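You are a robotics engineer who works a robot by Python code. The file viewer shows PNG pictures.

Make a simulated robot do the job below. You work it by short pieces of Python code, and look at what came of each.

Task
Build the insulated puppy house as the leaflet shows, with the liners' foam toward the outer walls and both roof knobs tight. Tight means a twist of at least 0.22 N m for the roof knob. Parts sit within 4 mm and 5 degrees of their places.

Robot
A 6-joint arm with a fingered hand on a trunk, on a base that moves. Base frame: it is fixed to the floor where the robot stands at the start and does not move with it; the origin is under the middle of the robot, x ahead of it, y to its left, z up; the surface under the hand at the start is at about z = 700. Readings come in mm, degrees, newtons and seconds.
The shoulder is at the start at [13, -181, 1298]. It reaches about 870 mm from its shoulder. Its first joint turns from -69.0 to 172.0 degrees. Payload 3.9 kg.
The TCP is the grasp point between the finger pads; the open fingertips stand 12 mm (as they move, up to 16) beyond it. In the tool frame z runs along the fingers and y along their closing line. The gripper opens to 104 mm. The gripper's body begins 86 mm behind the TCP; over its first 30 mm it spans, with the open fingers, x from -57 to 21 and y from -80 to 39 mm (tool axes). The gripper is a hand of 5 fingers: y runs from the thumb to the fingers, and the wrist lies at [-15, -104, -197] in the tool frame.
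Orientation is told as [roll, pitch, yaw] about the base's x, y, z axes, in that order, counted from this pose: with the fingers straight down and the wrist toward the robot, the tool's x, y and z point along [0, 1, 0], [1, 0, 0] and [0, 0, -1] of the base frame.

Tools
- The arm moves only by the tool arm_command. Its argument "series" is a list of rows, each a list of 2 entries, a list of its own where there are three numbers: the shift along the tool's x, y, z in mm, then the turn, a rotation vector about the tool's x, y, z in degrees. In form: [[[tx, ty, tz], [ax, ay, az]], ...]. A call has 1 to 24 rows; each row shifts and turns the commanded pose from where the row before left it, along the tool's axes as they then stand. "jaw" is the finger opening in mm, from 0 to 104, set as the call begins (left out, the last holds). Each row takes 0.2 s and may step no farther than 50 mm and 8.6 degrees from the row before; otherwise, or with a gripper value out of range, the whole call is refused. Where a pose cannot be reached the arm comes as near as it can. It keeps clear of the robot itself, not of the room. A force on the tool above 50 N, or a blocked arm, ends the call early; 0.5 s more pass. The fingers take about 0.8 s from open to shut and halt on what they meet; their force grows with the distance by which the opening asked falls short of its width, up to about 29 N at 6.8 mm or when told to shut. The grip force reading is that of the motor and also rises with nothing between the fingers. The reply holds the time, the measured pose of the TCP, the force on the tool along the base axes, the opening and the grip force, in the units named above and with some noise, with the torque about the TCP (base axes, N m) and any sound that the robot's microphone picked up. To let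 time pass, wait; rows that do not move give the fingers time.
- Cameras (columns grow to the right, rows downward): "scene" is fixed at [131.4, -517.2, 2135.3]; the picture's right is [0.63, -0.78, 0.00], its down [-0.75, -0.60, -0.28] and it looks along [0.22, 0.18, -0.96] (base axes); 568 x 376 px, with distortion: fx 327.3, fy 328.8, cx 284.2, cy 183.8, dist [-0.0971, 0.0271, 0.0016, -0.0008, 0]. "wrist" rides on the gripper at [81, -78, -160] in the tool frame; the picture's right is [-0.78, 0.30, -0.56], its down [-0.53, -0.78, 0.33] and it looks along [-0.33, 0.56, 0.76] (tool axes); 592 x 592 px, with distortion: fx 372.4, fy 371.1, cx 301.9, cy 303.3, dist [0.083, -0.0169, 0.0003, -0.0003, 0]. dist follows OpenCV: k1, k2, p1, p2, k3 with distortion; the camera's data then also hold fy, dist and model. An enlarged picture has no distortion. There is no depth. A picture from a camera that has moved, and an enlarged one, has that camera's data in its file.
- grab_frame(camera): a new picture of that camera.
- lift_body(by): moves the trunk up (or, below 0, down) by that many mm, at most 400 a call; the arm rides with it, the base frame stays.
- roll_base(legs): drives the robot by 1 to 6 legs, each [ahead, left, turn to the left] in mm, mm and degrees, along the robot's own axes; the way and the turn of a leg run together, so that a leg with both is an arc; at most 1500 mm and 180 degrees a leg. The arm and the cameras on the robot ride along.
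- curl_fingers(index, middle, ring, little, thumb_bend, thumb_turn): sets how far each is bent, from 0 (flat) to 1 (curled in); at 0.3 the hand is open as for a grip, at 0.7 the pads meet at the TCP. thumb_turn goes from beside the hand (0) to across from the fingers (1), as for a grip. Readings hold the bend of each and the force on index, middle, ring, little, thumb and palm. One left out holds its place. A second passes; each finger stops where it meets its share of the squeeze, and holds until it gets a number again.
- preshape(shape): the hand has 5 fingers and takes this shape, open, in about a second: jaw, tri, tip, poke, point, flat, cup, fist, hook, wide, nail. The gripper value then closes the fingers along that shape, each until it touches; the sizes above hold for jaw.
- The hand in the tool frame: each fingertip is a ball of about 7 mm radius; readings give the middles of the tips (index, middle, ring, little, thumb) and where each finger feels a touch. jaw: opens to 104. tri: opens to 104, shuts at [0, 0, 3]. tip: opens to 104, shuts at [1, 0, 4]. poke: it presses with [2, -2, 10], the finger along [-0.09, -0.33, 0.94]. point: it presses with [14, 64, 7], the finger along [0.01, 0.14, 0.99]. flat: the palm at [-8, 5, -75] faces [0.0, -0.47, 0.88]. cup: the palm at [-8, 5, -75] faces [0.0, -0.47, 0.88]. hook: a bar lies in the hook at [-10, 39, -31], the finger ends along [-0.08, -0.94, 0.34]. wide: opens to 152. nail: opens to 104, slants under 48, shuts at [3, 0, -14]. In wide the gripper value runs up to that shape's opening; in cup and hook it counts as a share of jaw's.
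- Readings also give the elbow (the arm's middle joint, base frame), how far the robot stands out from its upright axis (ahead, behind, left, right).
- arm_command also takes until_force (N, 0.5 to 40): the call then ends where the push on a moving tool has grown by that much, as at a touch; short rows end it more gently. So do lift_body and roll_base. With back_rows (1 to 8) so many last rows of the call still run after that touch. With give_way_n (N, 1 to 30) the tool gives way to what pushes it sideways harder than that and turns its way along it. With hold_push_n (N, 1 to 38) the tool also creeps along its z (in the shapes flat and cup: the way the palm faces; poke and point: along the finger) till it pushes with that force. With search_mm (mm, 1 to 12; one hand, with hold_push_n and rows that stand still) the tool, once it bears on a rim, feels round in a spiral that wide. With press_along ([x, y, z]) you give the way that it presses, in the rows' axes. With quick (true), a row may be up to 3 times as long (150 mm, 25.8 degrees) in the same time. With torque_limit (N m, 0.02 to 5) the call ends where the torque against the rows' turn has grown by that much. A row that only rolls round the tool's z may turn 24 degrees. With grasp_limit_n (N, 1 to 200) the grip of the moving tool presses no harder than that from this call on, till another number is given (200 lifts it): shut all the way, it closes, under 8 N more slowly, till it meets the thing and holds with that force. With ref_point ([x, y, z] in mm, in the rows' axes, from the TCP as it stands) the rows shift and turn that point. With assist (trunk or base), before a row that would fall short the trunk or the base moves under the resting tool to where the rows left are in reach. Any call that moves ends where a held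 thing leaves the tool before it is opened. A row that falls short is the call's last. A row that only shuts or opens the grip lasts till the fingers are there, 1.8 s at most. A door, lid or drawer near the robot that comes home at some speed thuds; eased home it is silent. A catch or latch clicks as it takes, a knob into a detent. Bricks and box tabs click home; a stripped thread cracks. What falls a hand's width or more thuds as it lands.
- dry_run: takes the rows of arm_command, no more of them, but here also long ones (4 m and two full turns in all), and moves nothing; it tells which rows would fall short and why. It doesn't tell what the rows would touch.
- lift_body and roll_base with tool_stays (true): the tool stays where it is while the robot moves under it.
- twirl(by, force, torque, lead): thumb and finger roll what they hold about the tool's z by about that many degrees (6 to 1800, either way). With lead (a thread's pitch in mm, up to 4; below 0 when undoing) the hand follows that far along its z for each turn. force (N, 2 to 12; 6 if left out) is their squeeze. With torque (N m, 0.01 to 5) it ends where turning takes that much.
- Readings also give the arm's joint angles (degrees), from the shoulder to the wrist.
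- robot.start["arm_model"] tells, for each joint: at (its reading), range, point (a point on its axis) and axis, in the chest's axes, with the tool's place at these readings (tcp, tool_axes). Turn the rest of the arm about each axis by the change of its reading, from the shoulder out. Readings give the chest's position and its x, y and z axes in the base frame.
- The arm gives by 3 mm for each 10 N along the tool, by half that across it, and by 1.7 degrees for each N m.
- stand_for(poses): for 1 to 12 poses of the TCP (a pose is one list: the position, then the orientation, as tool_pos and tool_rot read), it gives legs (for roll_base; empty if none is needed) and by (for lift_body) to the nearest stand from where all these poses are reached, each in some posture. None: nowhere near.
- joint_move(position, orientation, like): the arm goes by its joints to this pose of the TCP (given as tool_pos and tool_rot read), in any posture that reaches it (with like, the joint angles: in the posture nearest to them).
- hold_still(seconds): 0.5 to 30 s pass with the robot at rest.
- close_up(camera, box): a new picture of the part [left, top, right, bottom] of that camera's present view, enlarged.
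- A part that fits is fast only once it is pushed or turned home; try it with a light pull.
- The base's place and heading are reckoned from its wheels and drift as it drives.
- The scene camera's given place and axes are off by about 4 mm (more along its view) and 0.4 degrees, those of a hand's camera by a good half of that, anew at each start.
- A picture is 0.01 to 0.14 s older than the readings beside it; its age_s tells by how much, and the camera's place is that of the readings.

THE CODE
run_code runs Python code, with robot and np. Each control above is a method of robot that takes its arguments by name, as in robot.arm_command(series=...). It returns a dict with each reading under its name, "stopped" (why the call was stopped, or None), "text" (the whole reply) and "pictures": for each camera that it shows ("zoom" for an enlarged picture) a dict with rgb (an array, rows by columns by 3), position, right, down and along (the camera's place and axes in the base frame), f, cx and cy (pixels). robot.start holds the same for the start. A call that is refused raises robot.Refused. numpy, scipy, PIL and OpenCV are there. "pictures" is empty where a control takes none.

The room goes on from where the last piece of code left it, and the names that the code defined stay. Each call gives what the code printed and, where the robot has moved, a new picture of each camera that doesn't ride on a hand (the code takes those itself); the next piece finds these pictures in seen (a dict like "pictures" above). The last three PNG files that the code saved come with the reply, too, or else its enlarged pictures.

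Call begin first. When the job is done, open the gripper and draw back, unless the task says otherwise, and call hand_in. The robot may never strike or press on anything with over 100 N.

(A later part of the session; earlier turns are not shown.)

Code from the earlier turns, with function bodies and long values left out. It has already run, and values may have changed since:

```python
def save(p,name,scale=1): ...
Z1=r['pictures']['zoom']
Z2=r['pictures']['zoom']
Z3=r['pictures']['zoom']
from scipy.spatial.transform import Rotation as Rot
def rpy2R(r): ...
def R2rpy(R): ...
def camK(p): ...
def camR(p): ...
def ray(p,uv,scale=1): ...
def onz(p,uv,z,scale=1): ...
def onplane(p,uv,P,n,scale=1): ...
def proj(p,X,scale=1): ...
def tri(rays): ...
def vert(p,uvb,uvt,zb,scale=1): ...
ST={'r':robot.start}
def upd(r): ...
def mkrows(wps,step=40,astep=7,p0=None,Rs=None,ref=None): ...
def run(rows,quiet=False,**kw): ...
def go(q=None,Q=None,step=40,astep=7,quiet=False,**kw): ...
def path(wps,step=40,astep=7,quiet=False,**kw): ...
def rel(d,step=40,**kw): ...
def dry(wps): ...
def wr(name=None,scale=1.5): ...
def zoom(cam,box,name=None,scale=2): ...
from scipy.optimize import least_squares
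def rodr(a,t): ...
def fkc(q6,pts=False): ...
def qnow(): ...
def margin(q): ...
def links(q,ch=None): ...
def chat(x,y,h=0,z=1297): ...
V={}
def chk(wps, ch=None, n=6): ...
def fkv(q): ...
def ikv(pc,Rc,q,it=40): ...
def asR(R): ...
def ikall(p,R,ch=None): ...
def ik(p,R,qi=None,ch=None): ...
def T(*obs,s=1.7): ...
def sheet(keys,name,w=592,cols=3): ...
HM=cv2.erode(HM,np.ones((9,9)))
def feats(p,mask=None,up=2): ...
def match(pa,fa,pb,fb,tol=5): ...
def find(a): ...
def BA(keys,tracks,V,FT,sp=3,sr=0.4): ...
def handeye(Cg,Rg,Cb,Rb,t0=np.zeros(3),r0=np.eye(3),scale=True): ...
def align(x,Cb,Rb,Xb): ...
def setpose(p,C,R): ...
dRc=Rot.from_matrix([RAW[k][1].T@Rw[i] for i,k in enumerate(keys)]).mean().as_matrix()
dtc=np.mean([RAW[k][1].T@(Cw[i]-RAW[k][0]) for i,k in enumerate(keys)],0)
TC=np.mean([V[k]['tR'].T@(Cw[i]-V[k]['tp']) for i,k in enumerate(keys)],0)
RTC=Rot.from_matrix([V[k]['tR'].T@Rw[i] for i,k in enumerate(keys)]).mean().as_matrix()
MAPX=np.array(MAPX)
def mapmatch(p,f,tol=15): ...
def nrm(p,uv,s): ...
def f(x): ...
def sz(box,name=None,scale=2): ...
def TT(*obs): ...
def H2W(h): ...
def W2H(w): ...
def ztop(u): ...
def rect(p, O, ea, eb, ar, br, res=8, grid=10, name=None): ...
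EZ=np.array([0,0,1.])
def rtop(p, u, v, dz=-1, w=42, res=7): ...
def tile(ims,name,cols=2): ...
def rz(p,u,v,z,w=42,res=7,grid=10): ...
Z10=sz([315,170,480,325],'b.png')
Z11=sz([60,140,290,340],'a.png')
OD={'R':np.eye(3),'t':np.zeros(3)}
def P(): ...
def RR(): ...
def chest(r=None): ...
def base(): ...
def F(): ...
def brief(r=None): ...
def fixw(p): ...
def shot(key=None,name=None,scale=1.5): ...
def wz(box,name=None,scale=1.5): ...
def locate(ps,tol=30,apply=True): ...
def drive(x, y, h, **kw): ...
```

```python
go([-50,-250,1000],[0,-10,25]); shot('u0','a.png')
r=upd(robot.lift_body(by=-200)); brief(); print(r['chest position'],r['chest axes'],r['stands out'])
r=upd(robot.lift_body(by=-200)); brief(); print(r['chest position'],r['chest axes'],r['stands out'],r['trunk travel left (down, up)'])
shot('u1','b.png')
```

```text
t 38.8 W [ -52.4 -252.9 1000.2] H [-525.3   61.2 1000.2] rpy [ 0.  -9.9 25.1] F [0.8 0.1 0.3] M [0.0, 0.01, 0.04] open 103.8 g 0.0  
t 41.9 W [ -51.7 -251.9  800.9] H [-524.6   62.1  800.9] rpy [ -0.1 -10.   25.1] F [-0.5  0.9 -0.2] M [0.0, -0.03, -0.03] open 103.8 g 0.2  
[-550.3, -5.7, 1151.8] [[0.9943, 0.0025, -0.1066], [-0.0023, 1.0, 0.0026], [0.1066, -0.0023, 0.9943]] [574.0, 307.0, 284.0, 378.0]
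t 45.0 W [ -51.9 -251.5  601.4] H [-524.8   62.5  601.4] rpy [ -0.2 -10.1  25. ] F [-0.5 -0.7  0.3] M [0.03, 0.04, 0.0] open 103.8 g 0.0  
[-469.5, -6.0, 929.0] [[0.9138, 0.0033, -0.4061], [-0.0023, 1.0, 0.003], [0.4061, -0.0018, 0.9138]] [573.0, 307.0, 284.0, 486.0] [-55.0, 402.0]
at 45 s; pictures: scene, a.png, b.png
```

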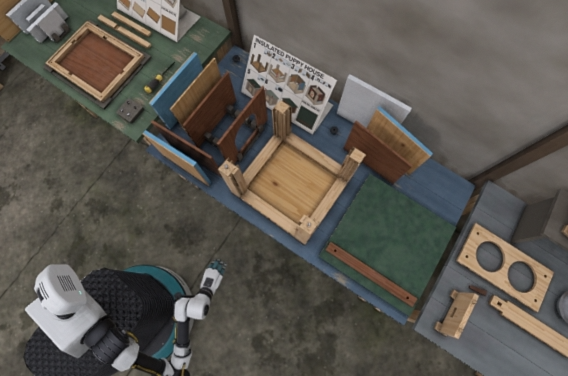

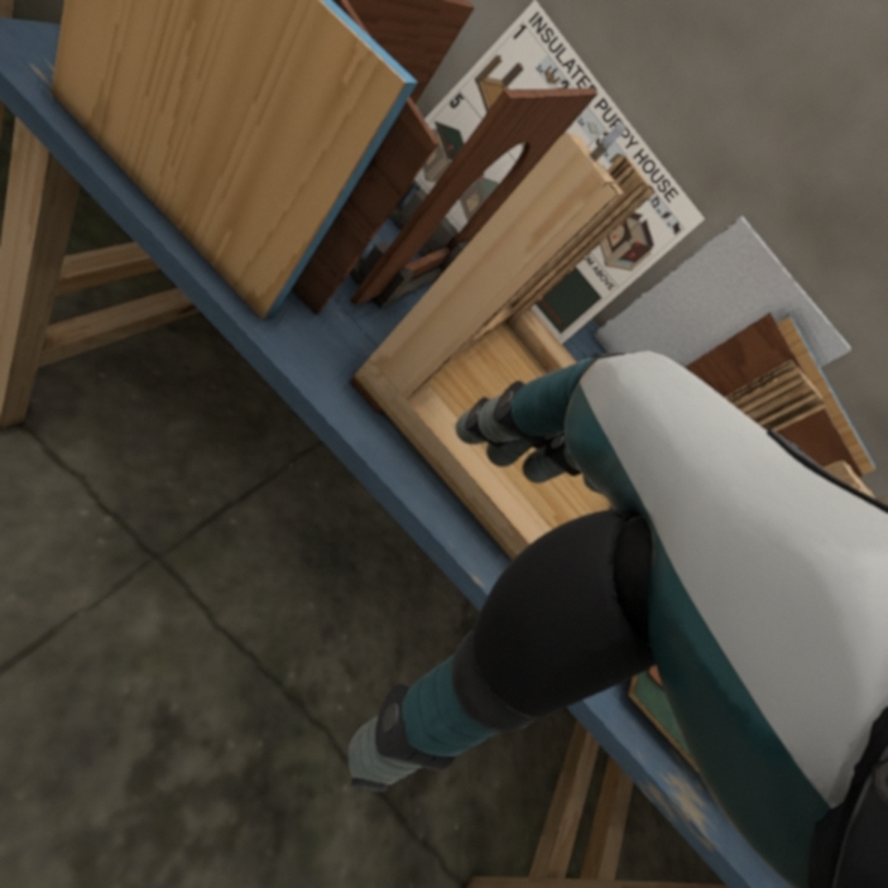

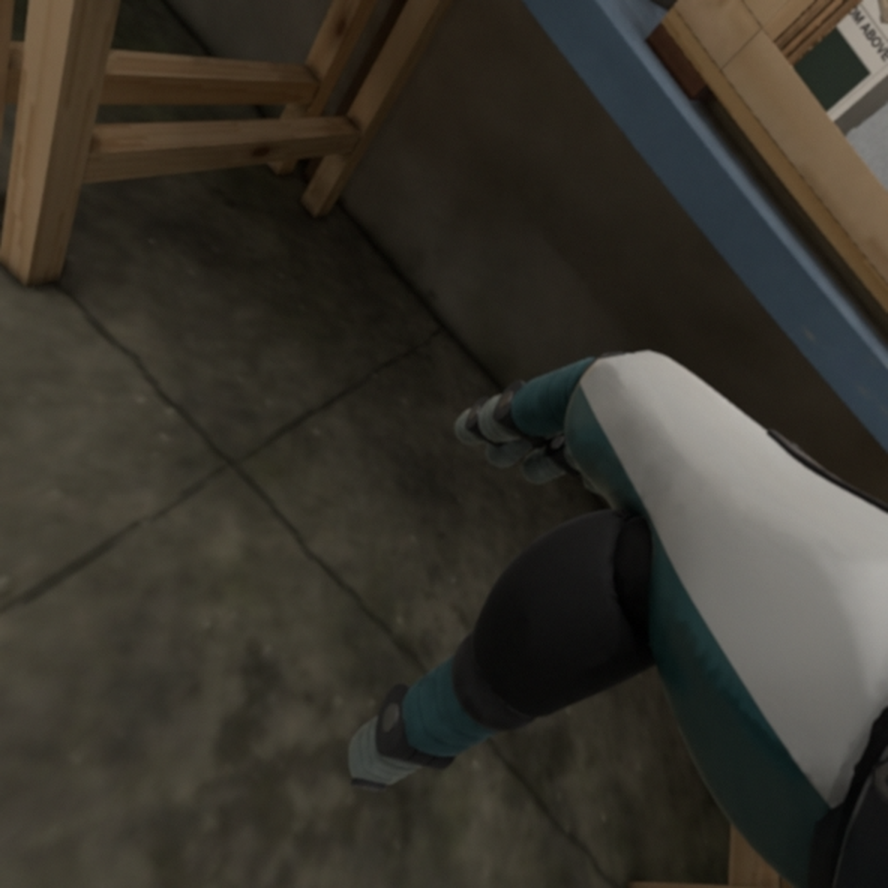

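```python
locate([V['u0']]); setpose(V['u1'],OD['R']@V['u1']['odo'][0]+OD['t'],OD['R']@V['u1']['odo'][1])
print('leg',onz(V['u1'],(25,286),0,1.5),onz(V['u1'],(58,280),0,1.5),'wall',onz(V['u1'],(340,200),0,1.5),onz(V['u1'],(440,330),0,1.5),onz(V['u1'],(500,392),0,1.5))
print('legs scene',onz(Z2,(505,597),0,2),onz(Z2,(615,668),0,2),onz(Z10,(405,625),0,2),onz(Z10,(480,677),0,2))
for z in (700,750,800): print('green corner',onz(Z1,(183,560),z,2),onz(Z1,(620,45),z,2))
upd(robot.lift_body(by=400)); brief()
go([0,-250,1150],[0,-10,10])
drive(-250,330,0)
print(ST['r']['trunk travel left (down, up)'],ST['r']['chest position'])
chk([([300,76,1150],[0,-5,20]),([330,200,1130],[0,0,10]),([400,330,1130],[0,0,-20]),([400,400,1130],[0,0,-35])])
```

```text
matches [111]
shift [-0.7 -2.4] yaw 0.03 sd [1.8 3.4 3.4] res 0.21 rest [-0.  -0.   0.   0.3  0.1  0.2]
leg [222.6 296.5   0. ] [264.8 298.    0. ] wall [952.  386.8   0. ] [944.3   5.5   0. ] [ 981.6 -198.6    0. ]
legs scene [206.7 412.6   0. ] [218.9 299.6   0. ] [ 333.9 -999.7    0. ] [  342.4 -1112.3     0. ]
green corner [175.8 438.5 700. ] [790.1 496.  700. ]
green corner [174.4 405.1 750. ] [767.2 460.5 750. ]
green corner [173.  371.7 800. ] [744.4 425.1 800. ]
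t 50.5 W [ -53.3 -255.6  998.1] H [-526.3   58.6  998.1] rpy [ -0.2 -10.4  25. ] F [ 0.2 -0.3  0. ] M [0.01, -0.01, 0.02] open 103.8 g 0.1  
t 52.6 W [   2.1 -246.5 1151.4] H [-470.5   64.6 1151.4] rpy [ 0.3 -9.8  9.9] F [ 0.  -0.8  0.7] M [0.01, -0.02, -0.01] open 103.8 g 0.0  
t 55.4 W [ 303.3   82.  1152.4] H [-151.9  376.2 1152.4] rpy [ 0.3 -9.9 10. ] F [ 0.4 -0.7 -0.1] M [0.02, -0.01, 0.01] open 103.8 g 0.1  
base [-251.7  323.     0.2] stands out [624.0, 309.0, 293.0, 326.0]
[-452.0, 5.0] [-277.1, 322.4, 1347.4]
[ 300.   76. 1150.] [ 0. -5. 20.] q [  36.9   14.4  109.1   28.3 -103.6   -6.8] margin 11 err 0 elbow [ -20.3   61.4 1109.7]
[ 330.  200. 1130.] [ 0.  0. 10.] q [  41.9  -14.6   95.5   -8.9 -100.7   -8.1] margin 8 err 0 elbow [  -1.2  227.3 1129.8]
[ 400.  330. 1130.] [  0.   0. -20.] q [ 55.  -23.   57.  -40.4 -84.3  34.1] margin 0 err 93 elbow [  29.1  273.4 1197.9]
[ 400.  400. 1130.] [  0.   0. -35.] q [ 63.  -23.   37.6 -49.  -87.1  60.7] margin 0 err 174 elbow [  47.5  273.5 1236.7]
at 55 s; pictures: scene
```

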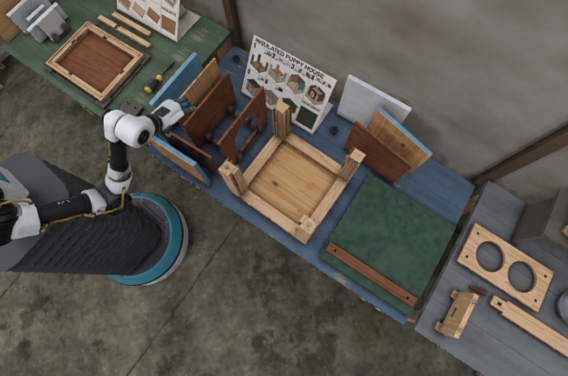

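```python
go([300,76,1140],[0,-3,20]); shot('l0','a.png',2)
drive(-250,520,0)
chk([([330,240,1120],[0,3,10]),([380,330,1120],[0,0,-20]),([330,100,1120],[0,0,45])])
go([330,240,1120],[0,3,10]); shot('l1','b.png',2)
go([380,330,1120],[0,0,-20]); shot('l2','c.png',2)
go([330,100,1130],[0,0,45]); shot('l3')
locate([V['l1'],V['l2'],V['l3']])
```

```text
t 56.3 W [ 302.9   76.7 1139.9] H [-152.6  370.9 1139.9] rpy [-0.1 -2.9 20. ] F [-1.1  0.3  1. ] M [-0.03, -0.03, 0.0] open 103.8 g 0.1  
t 58.4 W [ 303.1  273.6 1140.1] H [-141.7  567.5 1140.1] rpy [-0.2 -3.  20. ] F [ 0.1  0.  -0.6] M [-0.03, 0.03, 0.0] open 103.8 g 0.1  
base [-244.9  520.9    0.5] stands out [626.0, 311.0, 292.0, 344.0]
[ 330.  240. 1120.] [ 0.  3. 10.] q [  41.7   12.4   94.8   18.2 -102.5   -5.7] margin 11 err 0 elbow [   3.9  269.5 1127. ]
[ 380.  330. 1120.] [  0.   0. -20.] q [ 46.8  -9.7  80.4 -21.6 -92.2  17.7] margin 13 err 0 elbow [  23.8  396.6 1146.4]
[ 330.  100. 1120.] [ 0.  0. 45.] q [ 53.4  34.2  65.5  55.4 -99.6 -48.7] margin 15 err 0 elbow [   4.9  154.6 1209.4]
t 59.3 W [ 330.9  238.6 1119.2] H [-115.8  531.1 1119.2] rpy [ 0.2  3.3 10. ] F [-0.4  0.7  0.4] M [-0.02, -0.03, -0.02] open 103.8 g 0.0  
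t 60.9 W [ 380.   330.6 1121. ] H [ -61.7  620.2 1121. ] rpy [ -0.3  -0.6 -19.8] F [0.5 0.2 0.5] M [-0.01, 0.01, -0.01] open 103.8 g 0.1  
t 63.3 W [ 328.5  100.9 1127.4] H [-125.7  393.7 1127.4] rpy [ 0.4 -0.2 44.8] F [ 0.1 -0.5  0.3] M [0.0, -0.01, 0.0] open 103.8 g 0.1  
matches [87, 154, 4]
shift [0.9 2.2] yaw -0.21 sd [1.  1.  1.7] res 0.82 rest [-0.  -0.  -0.3 -0.1 -0.8  0.6  0.1  0.  -0.2 -0.1 -1.7  0.5 -0.  -0.  -0.1  0.2 -0.5 -0.1]
at 63 s; pictures: scene, a.png, b.png, c.png
```

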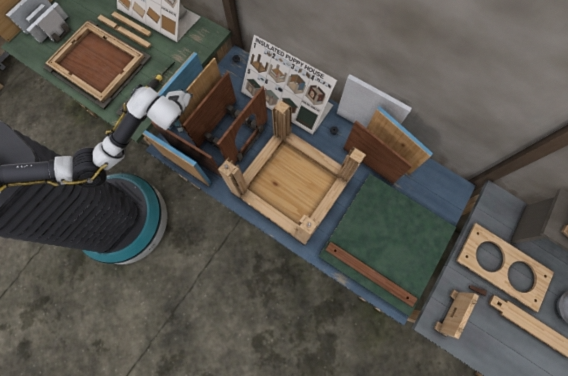

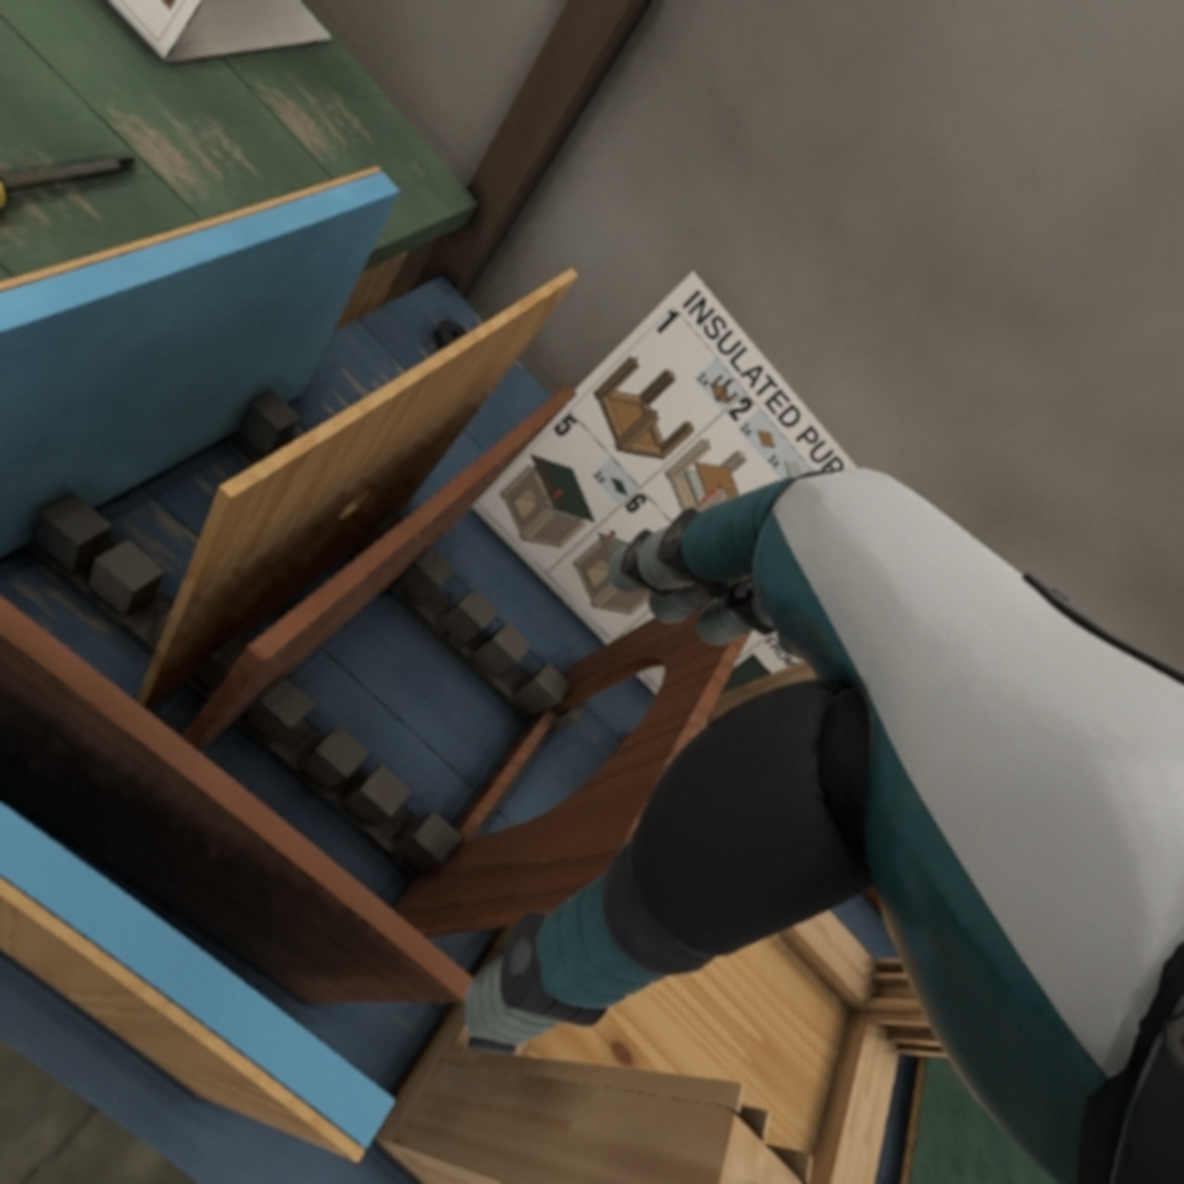

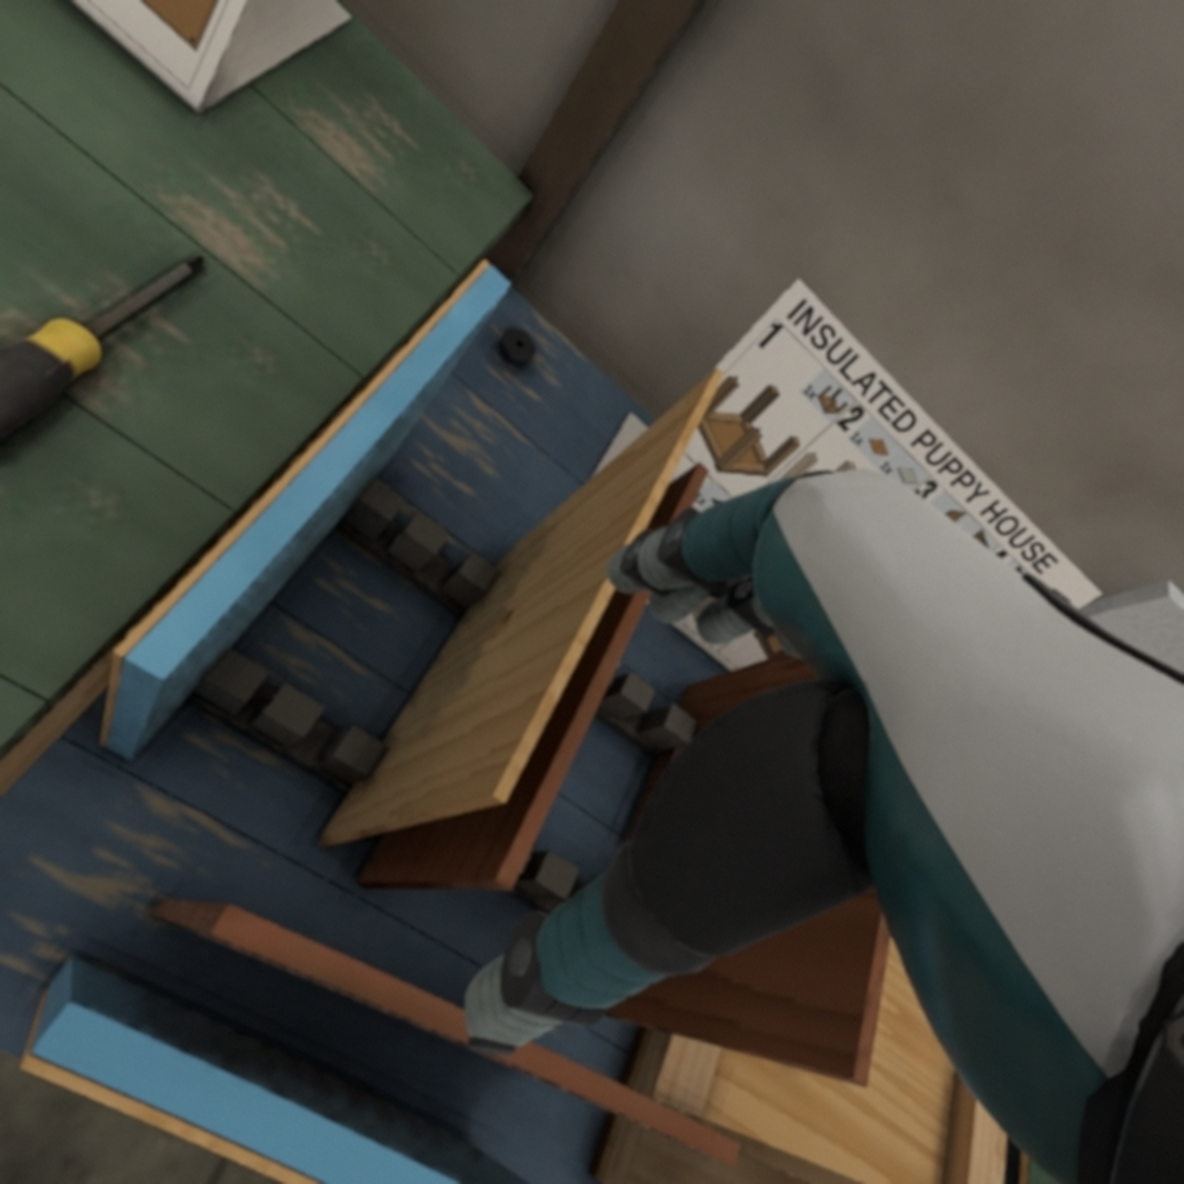

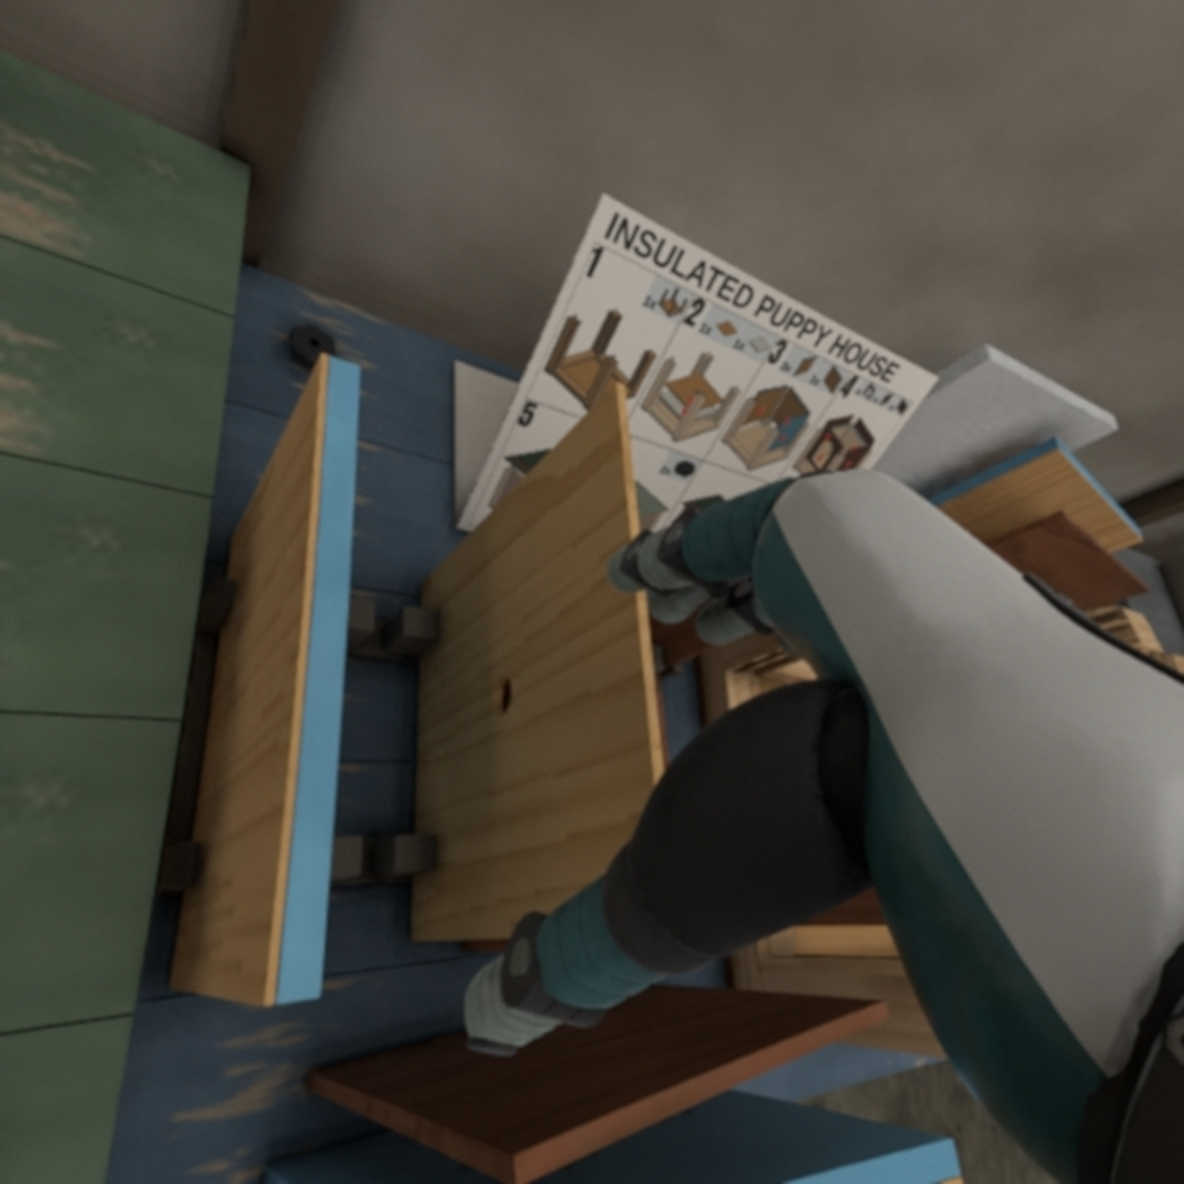

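```python
od=dict(OD); locate([V['l0']]); OD.update(od)
print('linerB top'); 
TT((Z1,(253,341),2),('l1',(111,656),2),('l2',(264,1004),2)); TT((Z1,(270,353),2),('l1',(160,681),2),('l2',(320,997),2))
TT((Z1,(507,49),2),('l1',(485,260),2),('l2',(322,353),2),('l0',(378,167),2)); TT((Z1,(527,60),2),('l1',(511,285),2),('l2',(361,366),2),('l0',(400,190),2))
print(' bottom');TT((Z1,(381,493),2),('l1',(132,760),2))
print('floor top')
TT((Z1,(376,378),2),('l1',(494,795),2),('l0',(219,488),2));TT((Z1,(382,382),2),('l1',(507,801),2),('l0',(229,497),2))
TT((Z1,(624,85),2),('l1',(716,370),2),('l0',(571,268),2),('l2',(614,376),2));TT((Z1,(630,88),2),('l1',(725,376),2),('l0',(578,275),2))
print(' bottom');TT(('l1',(322,843),2),('l2',(412,940),2),('l0',(139,700),2))
print('back wall top')
TT((Z1,(450,471),2),('l1',(497,881),2),('l0',(246,648),2));TT((Z1,(461,478),2),('l1',(512,889),2),('l0',(259,662),2))
TT((Z1,(704,166),2),('l1',(698,463),2),('l0',(571,388),2))
print(' bottom');TT((Z1,(541,597),2),('l0',(198,748),2))
print('door top')
TT((Z1,(647,577),2),('l1',(856,1079),2),('f2',(170,100),1.7));TT((Z1,(658,584),2),('l1',(868,1085),2),('f2',(183,114),1.7),('f1',(7,374),1.7))
TT((Z1,(902,250),2),('c3',(270,165),2));TT((Z1,(911,255),2),('c3',(288,177),2),('c2',(522,208),2))
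print('wallF top')
TT((Z2,(200,103),2),('l1',(214,937),2),('l2',(517,1183),2));TT((Z2,(208,89),2),('l1',(228,904),2),('l2',(513,1156),2))
TT((Z2,(709,414),2),('l1',(737,1164),2),('l2',(886,1019),2));TT((Z2,(719,398),2),('l1',(741,1146),2),('l2',(886,1001),2))
print('linerF top')
TT((Z2,(128,202),2),('l1',(22,1066),2));TT((Z2,(156,171),2),('l1',(72,1002),2))
TT((Z2,(566,476),2),('l0',(360,1161),2));TT((Z2,(587,442),2),('l0',(397,1100),2),('l2',(952,1138),2))
print('green');TT((Z1,(620,45),2),('l2',(233,315),2));TT(('l1',(531,193),2),('l2',(250,165),2),('l0',(476,201),2))
print('knob');TT((Z1,(752,90),2),('l1',(519,346),2),('l2',(314,343),2),('c2',(422,142),2))
print('leaflet');TT(('l1',(799,279),2),('l2',(603,193),2),('c2',(611,37),2));TT(('c3',(739,317),2),('c6',(485,209),2));TT(('c3',(488,583),2),('c6',(345,548),2),('c2',(519,657),2))
```

```text
matches [77]
shift [ 1.3 -0. ] yaw -0.02 sd [1.4 1.8 2.4] res 0.54 rest [ 0.   0.  -0.5 -0.3 -1.   0.2]
linerB top
   [319.8 360.  945.1] [2.1, 1.7, 0.4]
   [321.1 341.1 948.1] [1.1, 0.9, 0.2]
   [620.9 386.9 945.3] [0.7, 0.2, 0.8, 0.8]
   [622.2 367.3 946.1] [1.0, 0.9, 0.9, 0.8]
 bottom
   [322.5 340.4 716.7] [0.7, 0.7]
floor top
   [ 342.9  222.5 1014.3] [0.6, 0.6, 0.3]
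   [ 343.4  217.2 1014.9] [0.3, 0.2, 0.4]
   [ 624.1  248.3 1013.1] [0.9, 2.1, 0.6, 1.9]
   [ 622.6  241.5 1015.2] [1.1, 1.1, 0.2]
 bottom
   [344.6 218.1 727. ] [3.3, 3.3, 4.0]
back wall top
   [336.2 176.5 943.7] [0.3, 0.2, 0.4]
   [337.3 167.8 942. ] [0.5, 0.7, 1.1]
   [639.4 202.2 940.3] [1.1, 1.5, 1.9]
 bottom
   [344.6 167.5 728.7] [8.4, 8.4]
door top
   [353.3 -10.8 993.5] [0.5, 0.2, 0.4]
   [354.9 -19.3 993.7] [0.6, 0.2, 0.5, 0.5]
   [654.6  17.1 990. ] [0.2, 0.2]
   [655.3   9.  991. ] [0.3, 0.6, 0.4]
wallF top
   [260.9 267.7 977.6] [1.0, 1.2, 0.6]
   [269.4 270.4 977.6] [0.1, 0.3, 0.4]
   [301.9  -9.2 936.4] [0.1, 1.4, 1.5]
   [310.5  -8.2 938. ] [0.3, 0.3, 0.1]
linerF top
   [206.8 283.8 939.1] [0.0, 0.0]
   [226.4 285.2 939. ] [0.6, 0.6]
   [233.1   3.8 977.6] [0.3, 0.3]
   [251.4   6.8 978.4] [0.4, 1.1, 0.9]
green
   [744.2 425.  800. ] [0.1, 0.1]
   [881.6 437.6 803.9] [0.6, 0.5, 0.2]
knob
   [823.5 360.  713.7] [0.7, 0.5, 0.2, 1.3]
leaflet
   [842.5 223.9 964.8] [0.4, 0.4, 0.1]
   [ 877.5 -194.7  965.5] [0.1, 0.1]
   [ 727.8 -207.1  707.6] [0.8, 1.1, 1.9]
at 63 s; pictures: none, as the robot has not moved
```

```python
go([300,250,1150],[0,-10,10])
drive(-350,-560,0)
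go([200,-780,1000],[0,-10,10]); shot('r0','a.png',2); 
chk([([180,-780,850],[0,-25,10]),([170,-800,800],[0,-45,20])])
```

```text
t 65.1 W [ 300.6  250.  1149.1] H [-145.4  544.1 1149.1] rpy [ 0.1 -9.8  9.8] F [0.  0.  0.2] M [-0.01, 0.0, 0.0] open 103.8 g 0.0  
t 72.6 W [ 190.7 -815.  1150.7] H [-313.3 -513.4 1150.7] rpy [ 0.  -9.8 10.5] F [ 0.4 -0.   0.1] M [0.0, -0.01, -0.01] open 103.8 g 0.0  
base [-358.6 -547.8    0.5] stands out [619.0, 303.0, 289.0, 354.0]
t 74.2 W [ 200.  -781.2  999.4] H [-302.1 -480.1  999.4] rpy [  0.2 -10.3  10. ] F [-0.1 -0.2 -0.3] M [-0.01, 0.0, 0.03] open 103.8 g 0.1  
[ 180. -780.  850.] [ -0. -25.  10.] q [  2.2   6.7  90.   22.8 -31.2 -18.3] margin 30 err 0 elbow [-297.9 -766.4 1021.4]
[ 170. -800.  800.] [ -0. -45.  20.] q [   5.3   22.    64.2  130.3  -30.5 -114.1] margin 32 err 0 elbow [-281.5 -851.7 1045.9]
at 74 s; pictures: scene, a.png
```

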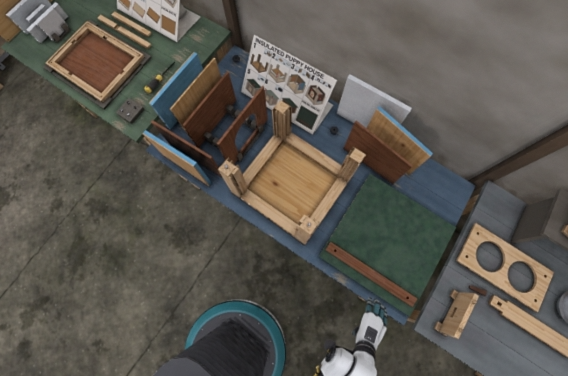

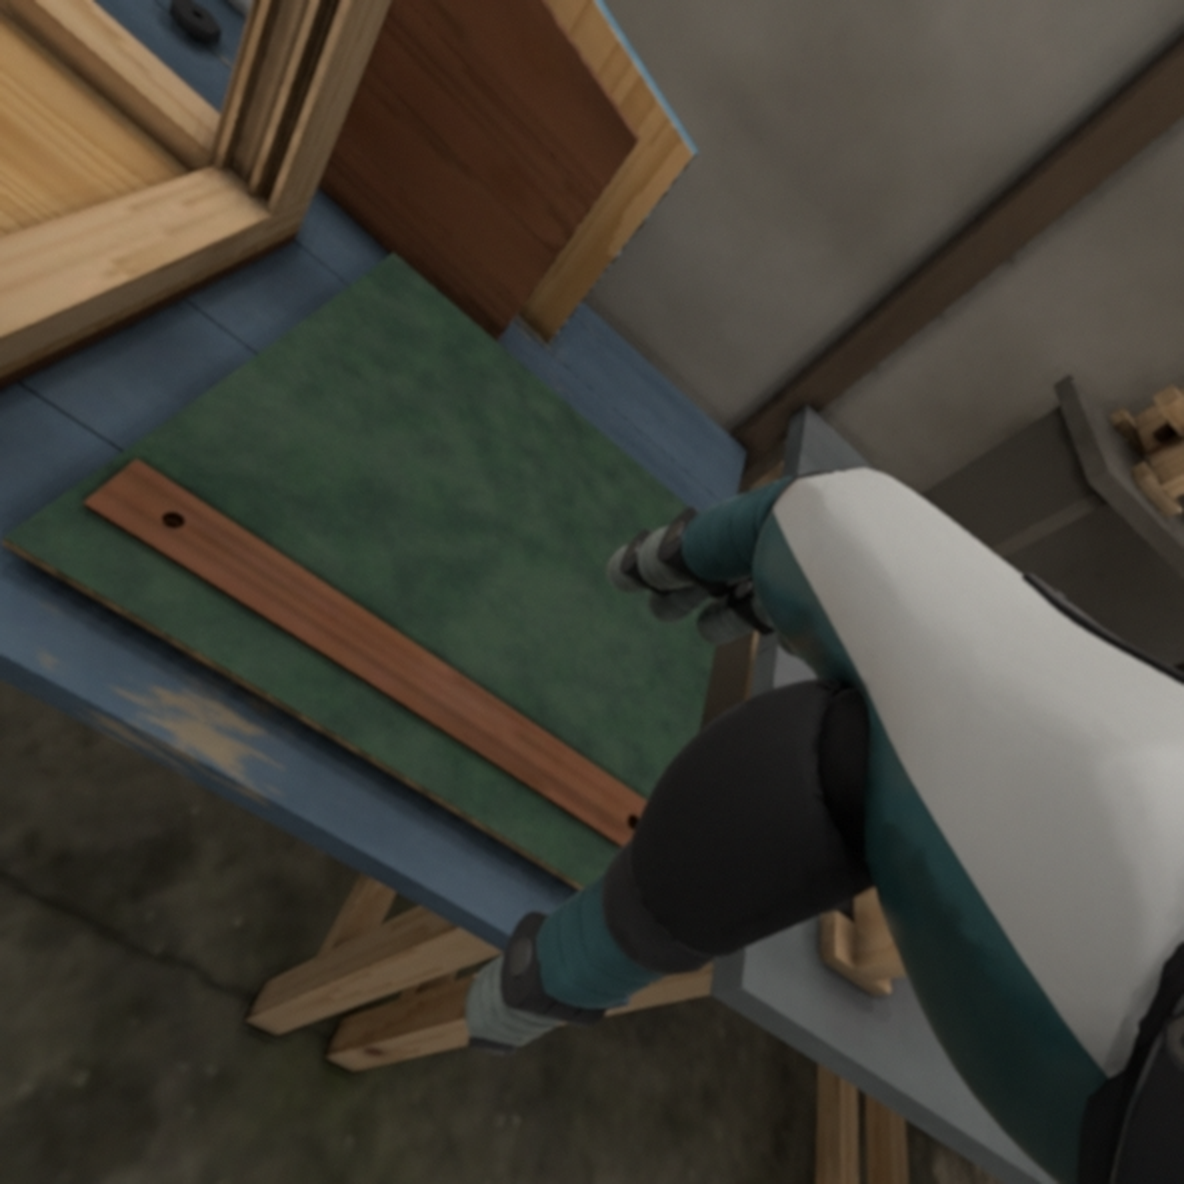

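```python
go([130,-800,900],[0,-30,0])
upd(robot.lift_body(by=-200)); brief()
chk([([130,-800,690],[0,-40,0])])
go([130,-800,690],[0,-40,0]); shot('r1','a.png',2)
```

```text
t 75.4 W [ 130.1 -801.7  899. ] H [-373.1 -496.7  899. ] rpy [  0.1 -29.9   0.1] F [-0.2 -0.2 -0.1] M [-0.02, 0.03, 0.02] open 103.8 g 0.2  
t 78.5 W [ 130.3 -801.4  701.9] H [-372.9 -496.4  701.9] rpy [ -0.1 -30.    0.2] F [-0.3  0.2  0. ] M [0.03, 0.01, 0.0] open 103.8 g 0.1  
[ 130. -800.  690.] [  0. -40.   0.] q [-10.4   5.5 100.6  -8.5  -6.9  14.2] margin 29 err 0 elbow [-378.2 -761.2  822.2]
t 80.2 W [ 130.2 -799.5  688.8] H [-372.9 -494.5  688.8] rpy [  0.  -39.8  -0.4] F [ 0.1 -0.1 -0.3] M [0.02, -0.02, 0.0] open 103.8 g 0.0
at 80 s; pictures: scene, a.png
```

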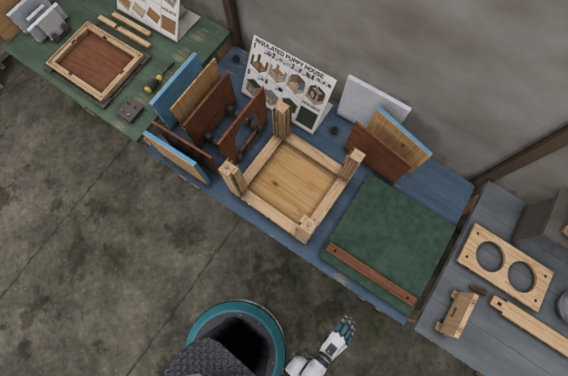

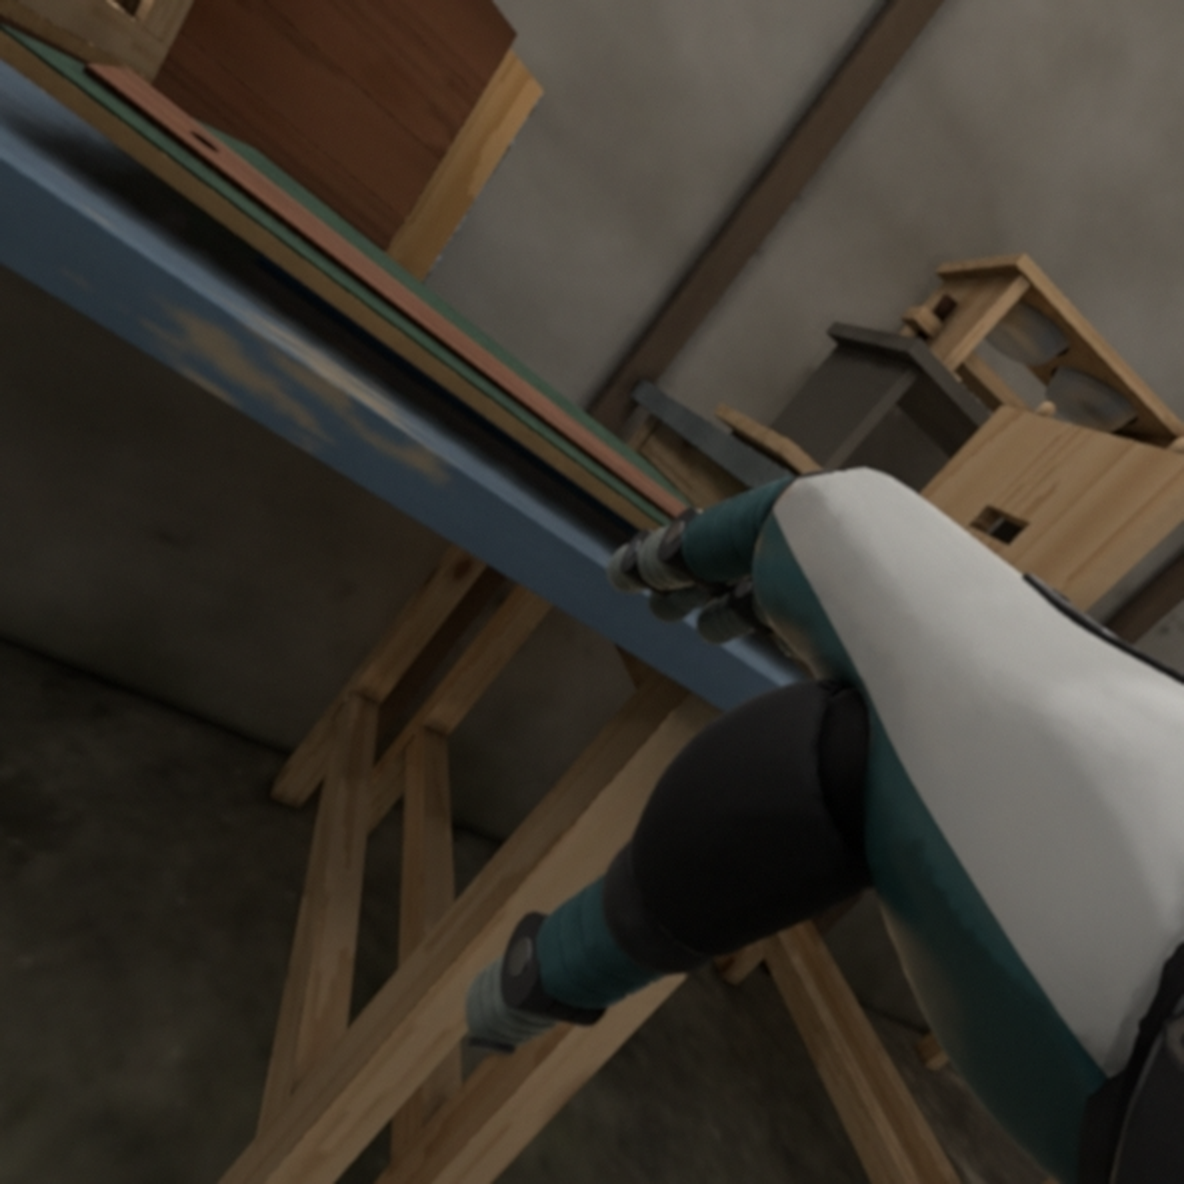

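```python
go([130,-740,645],[0,-42,12]); shot('r2','a.png',2); print(V['r2']['position'])
V['r2z']=wz([0,0,330,330],'b.png',2)
```

```text
t 81.3 W [ 128.9 -740.   645.4] H [-370.9 -435.1  645.4] rpy [ -0.7 -42.3  12.1] F [-0.1 -0.5  0.3] M [0.0, 0.0, 0.02] open 103.8 g 0.0  
[ -48.7 -693.6  710.6]
at 81 s; pictures: scene, a.png, b.png
```

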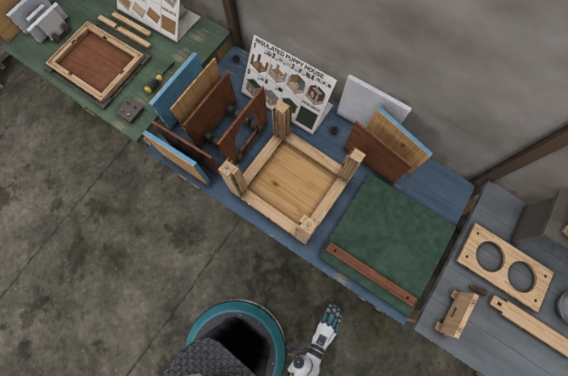

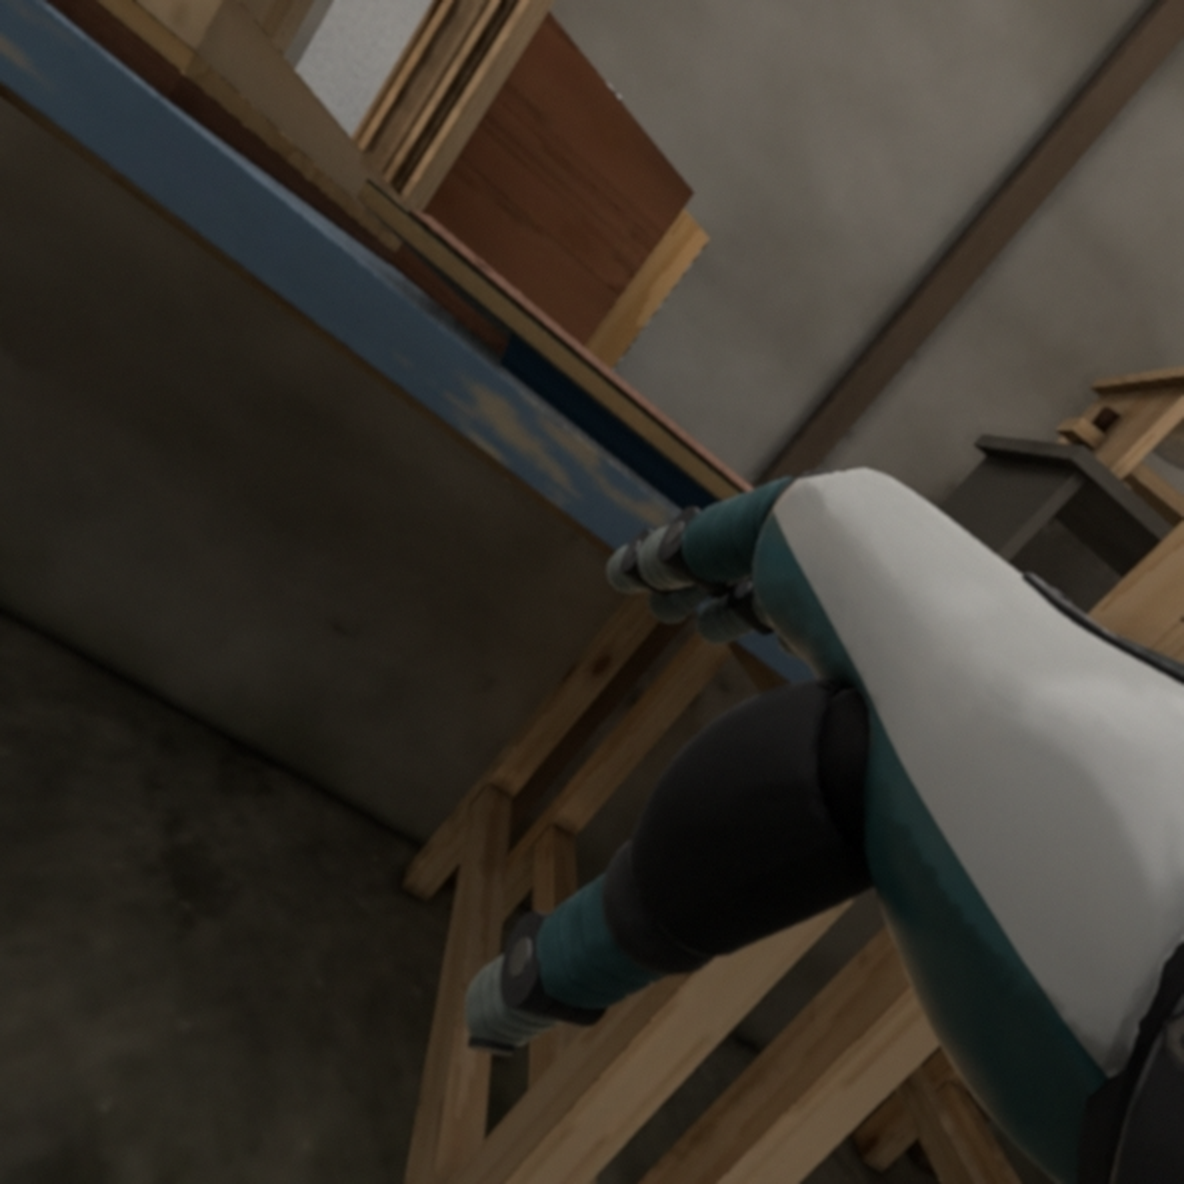

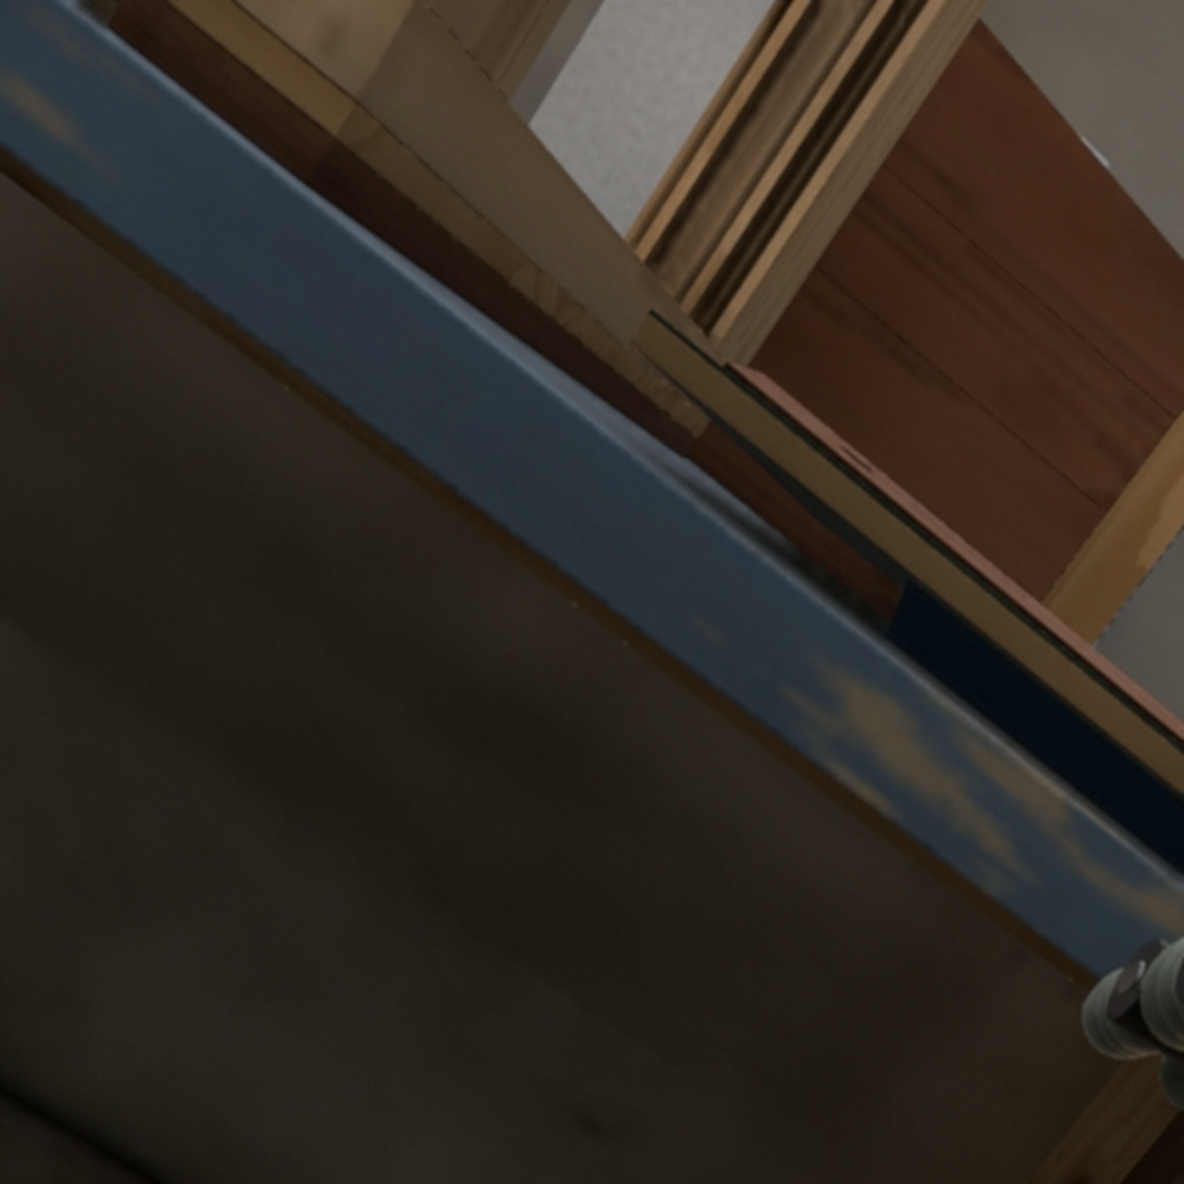

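```python
print('wall',onz(V['r2'],(5,607),0,2),onz(V['r2'],(415,843),0,2),onz(V['r1'],(5,637),0,2),onz(V['r1'],(280,778),0,2))
print('roof');TT(('r0',(5,539),2),(Z10,(181,406),2),('r2',(369,178),2));TT(('r0',(393,253),2),(Z10,(418,18),2));TT(('r0',(174,520),2),(Z10,(257,379),2),('r1',(204,143),2));TT(('r0',(634,821),2),(Z10,(606,609),2))
print('legs',onz(V['r0'],(247,1020),0,2),onz(V['r0'],(327,1056),0,2))
print('grey table');TT(('r0',(807,407),2),(Z10,(1006,50),2));
TT(('r0',(638,141),2),(Z3,(756,615),2),('r2',(692,193),2));TT(('r0',(693,156),2),(Z3,(873,549),2),('r2',(708,238),2));TT(('r0',(549,342),2),(Z3,(742,659),2))
rect(V['r2z'],[0,-790,0],[0.083,-0.9965,0],EZ,(-260,-60),(690,750),res=6) 
go([130,-780,720],[0,-40,0]); upd(robot.lift_body(by=205)); go([150,-780,1130],[0,-10,10]); print(ST['r']['trunk travel left (down, up)'])
```

```text
wall [1003.4 -192.2    0. ] [1057.1 -858.2    0. ] [1021.  -470.6    0. ] [ 992.8 -867.8    0. ]
roof
   [ 291.6 -564.5  730.2] [3.7, 7.5, 4.5]
   [ 723.4 -523.5  734.8] [7.0, 7.0]
   [ 353.5 -603.1  736.1] [4.2, 7.6, 4.6]
   [ 386.4 -952.7  740. ] [7.2, 7.2]
legs [ 338.4 -930.7    0. ] [  351.1 -1044.8     0. ]
grey table
   [1003.9 -951.9  805.2] [10.0, 10.0]
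   [ 763.  -632.8  938.5] [5.2, 11.8, 7.0]
   [ 846.8 -666.8  939.2] [5.4, 11.7, 6.6]
   [ 844.4 -670.   712.3] [9.4, 9.4]
t 82.3 W [ 128.5 -780.8  720.6] H [-373.5 -475.8  720.6] rpy [  0.6 -39.7  -0.3] F [0.2 0.1 1. ] M [0.03, -0.01, 0.0] open 103.8 g 0.0  
t 87.9 W [ 148.5 -776.8 1131.5] H [-353.3 -472.9 1131.5] rpy [-0.5 -9.9 10.2] F [-0.7 -0.4 -0.4] M [0.03, -0.03, 0.02] open 103.8 g 0.0  
[-457.0, 0.0]
at 88 s; pictures: scene
```

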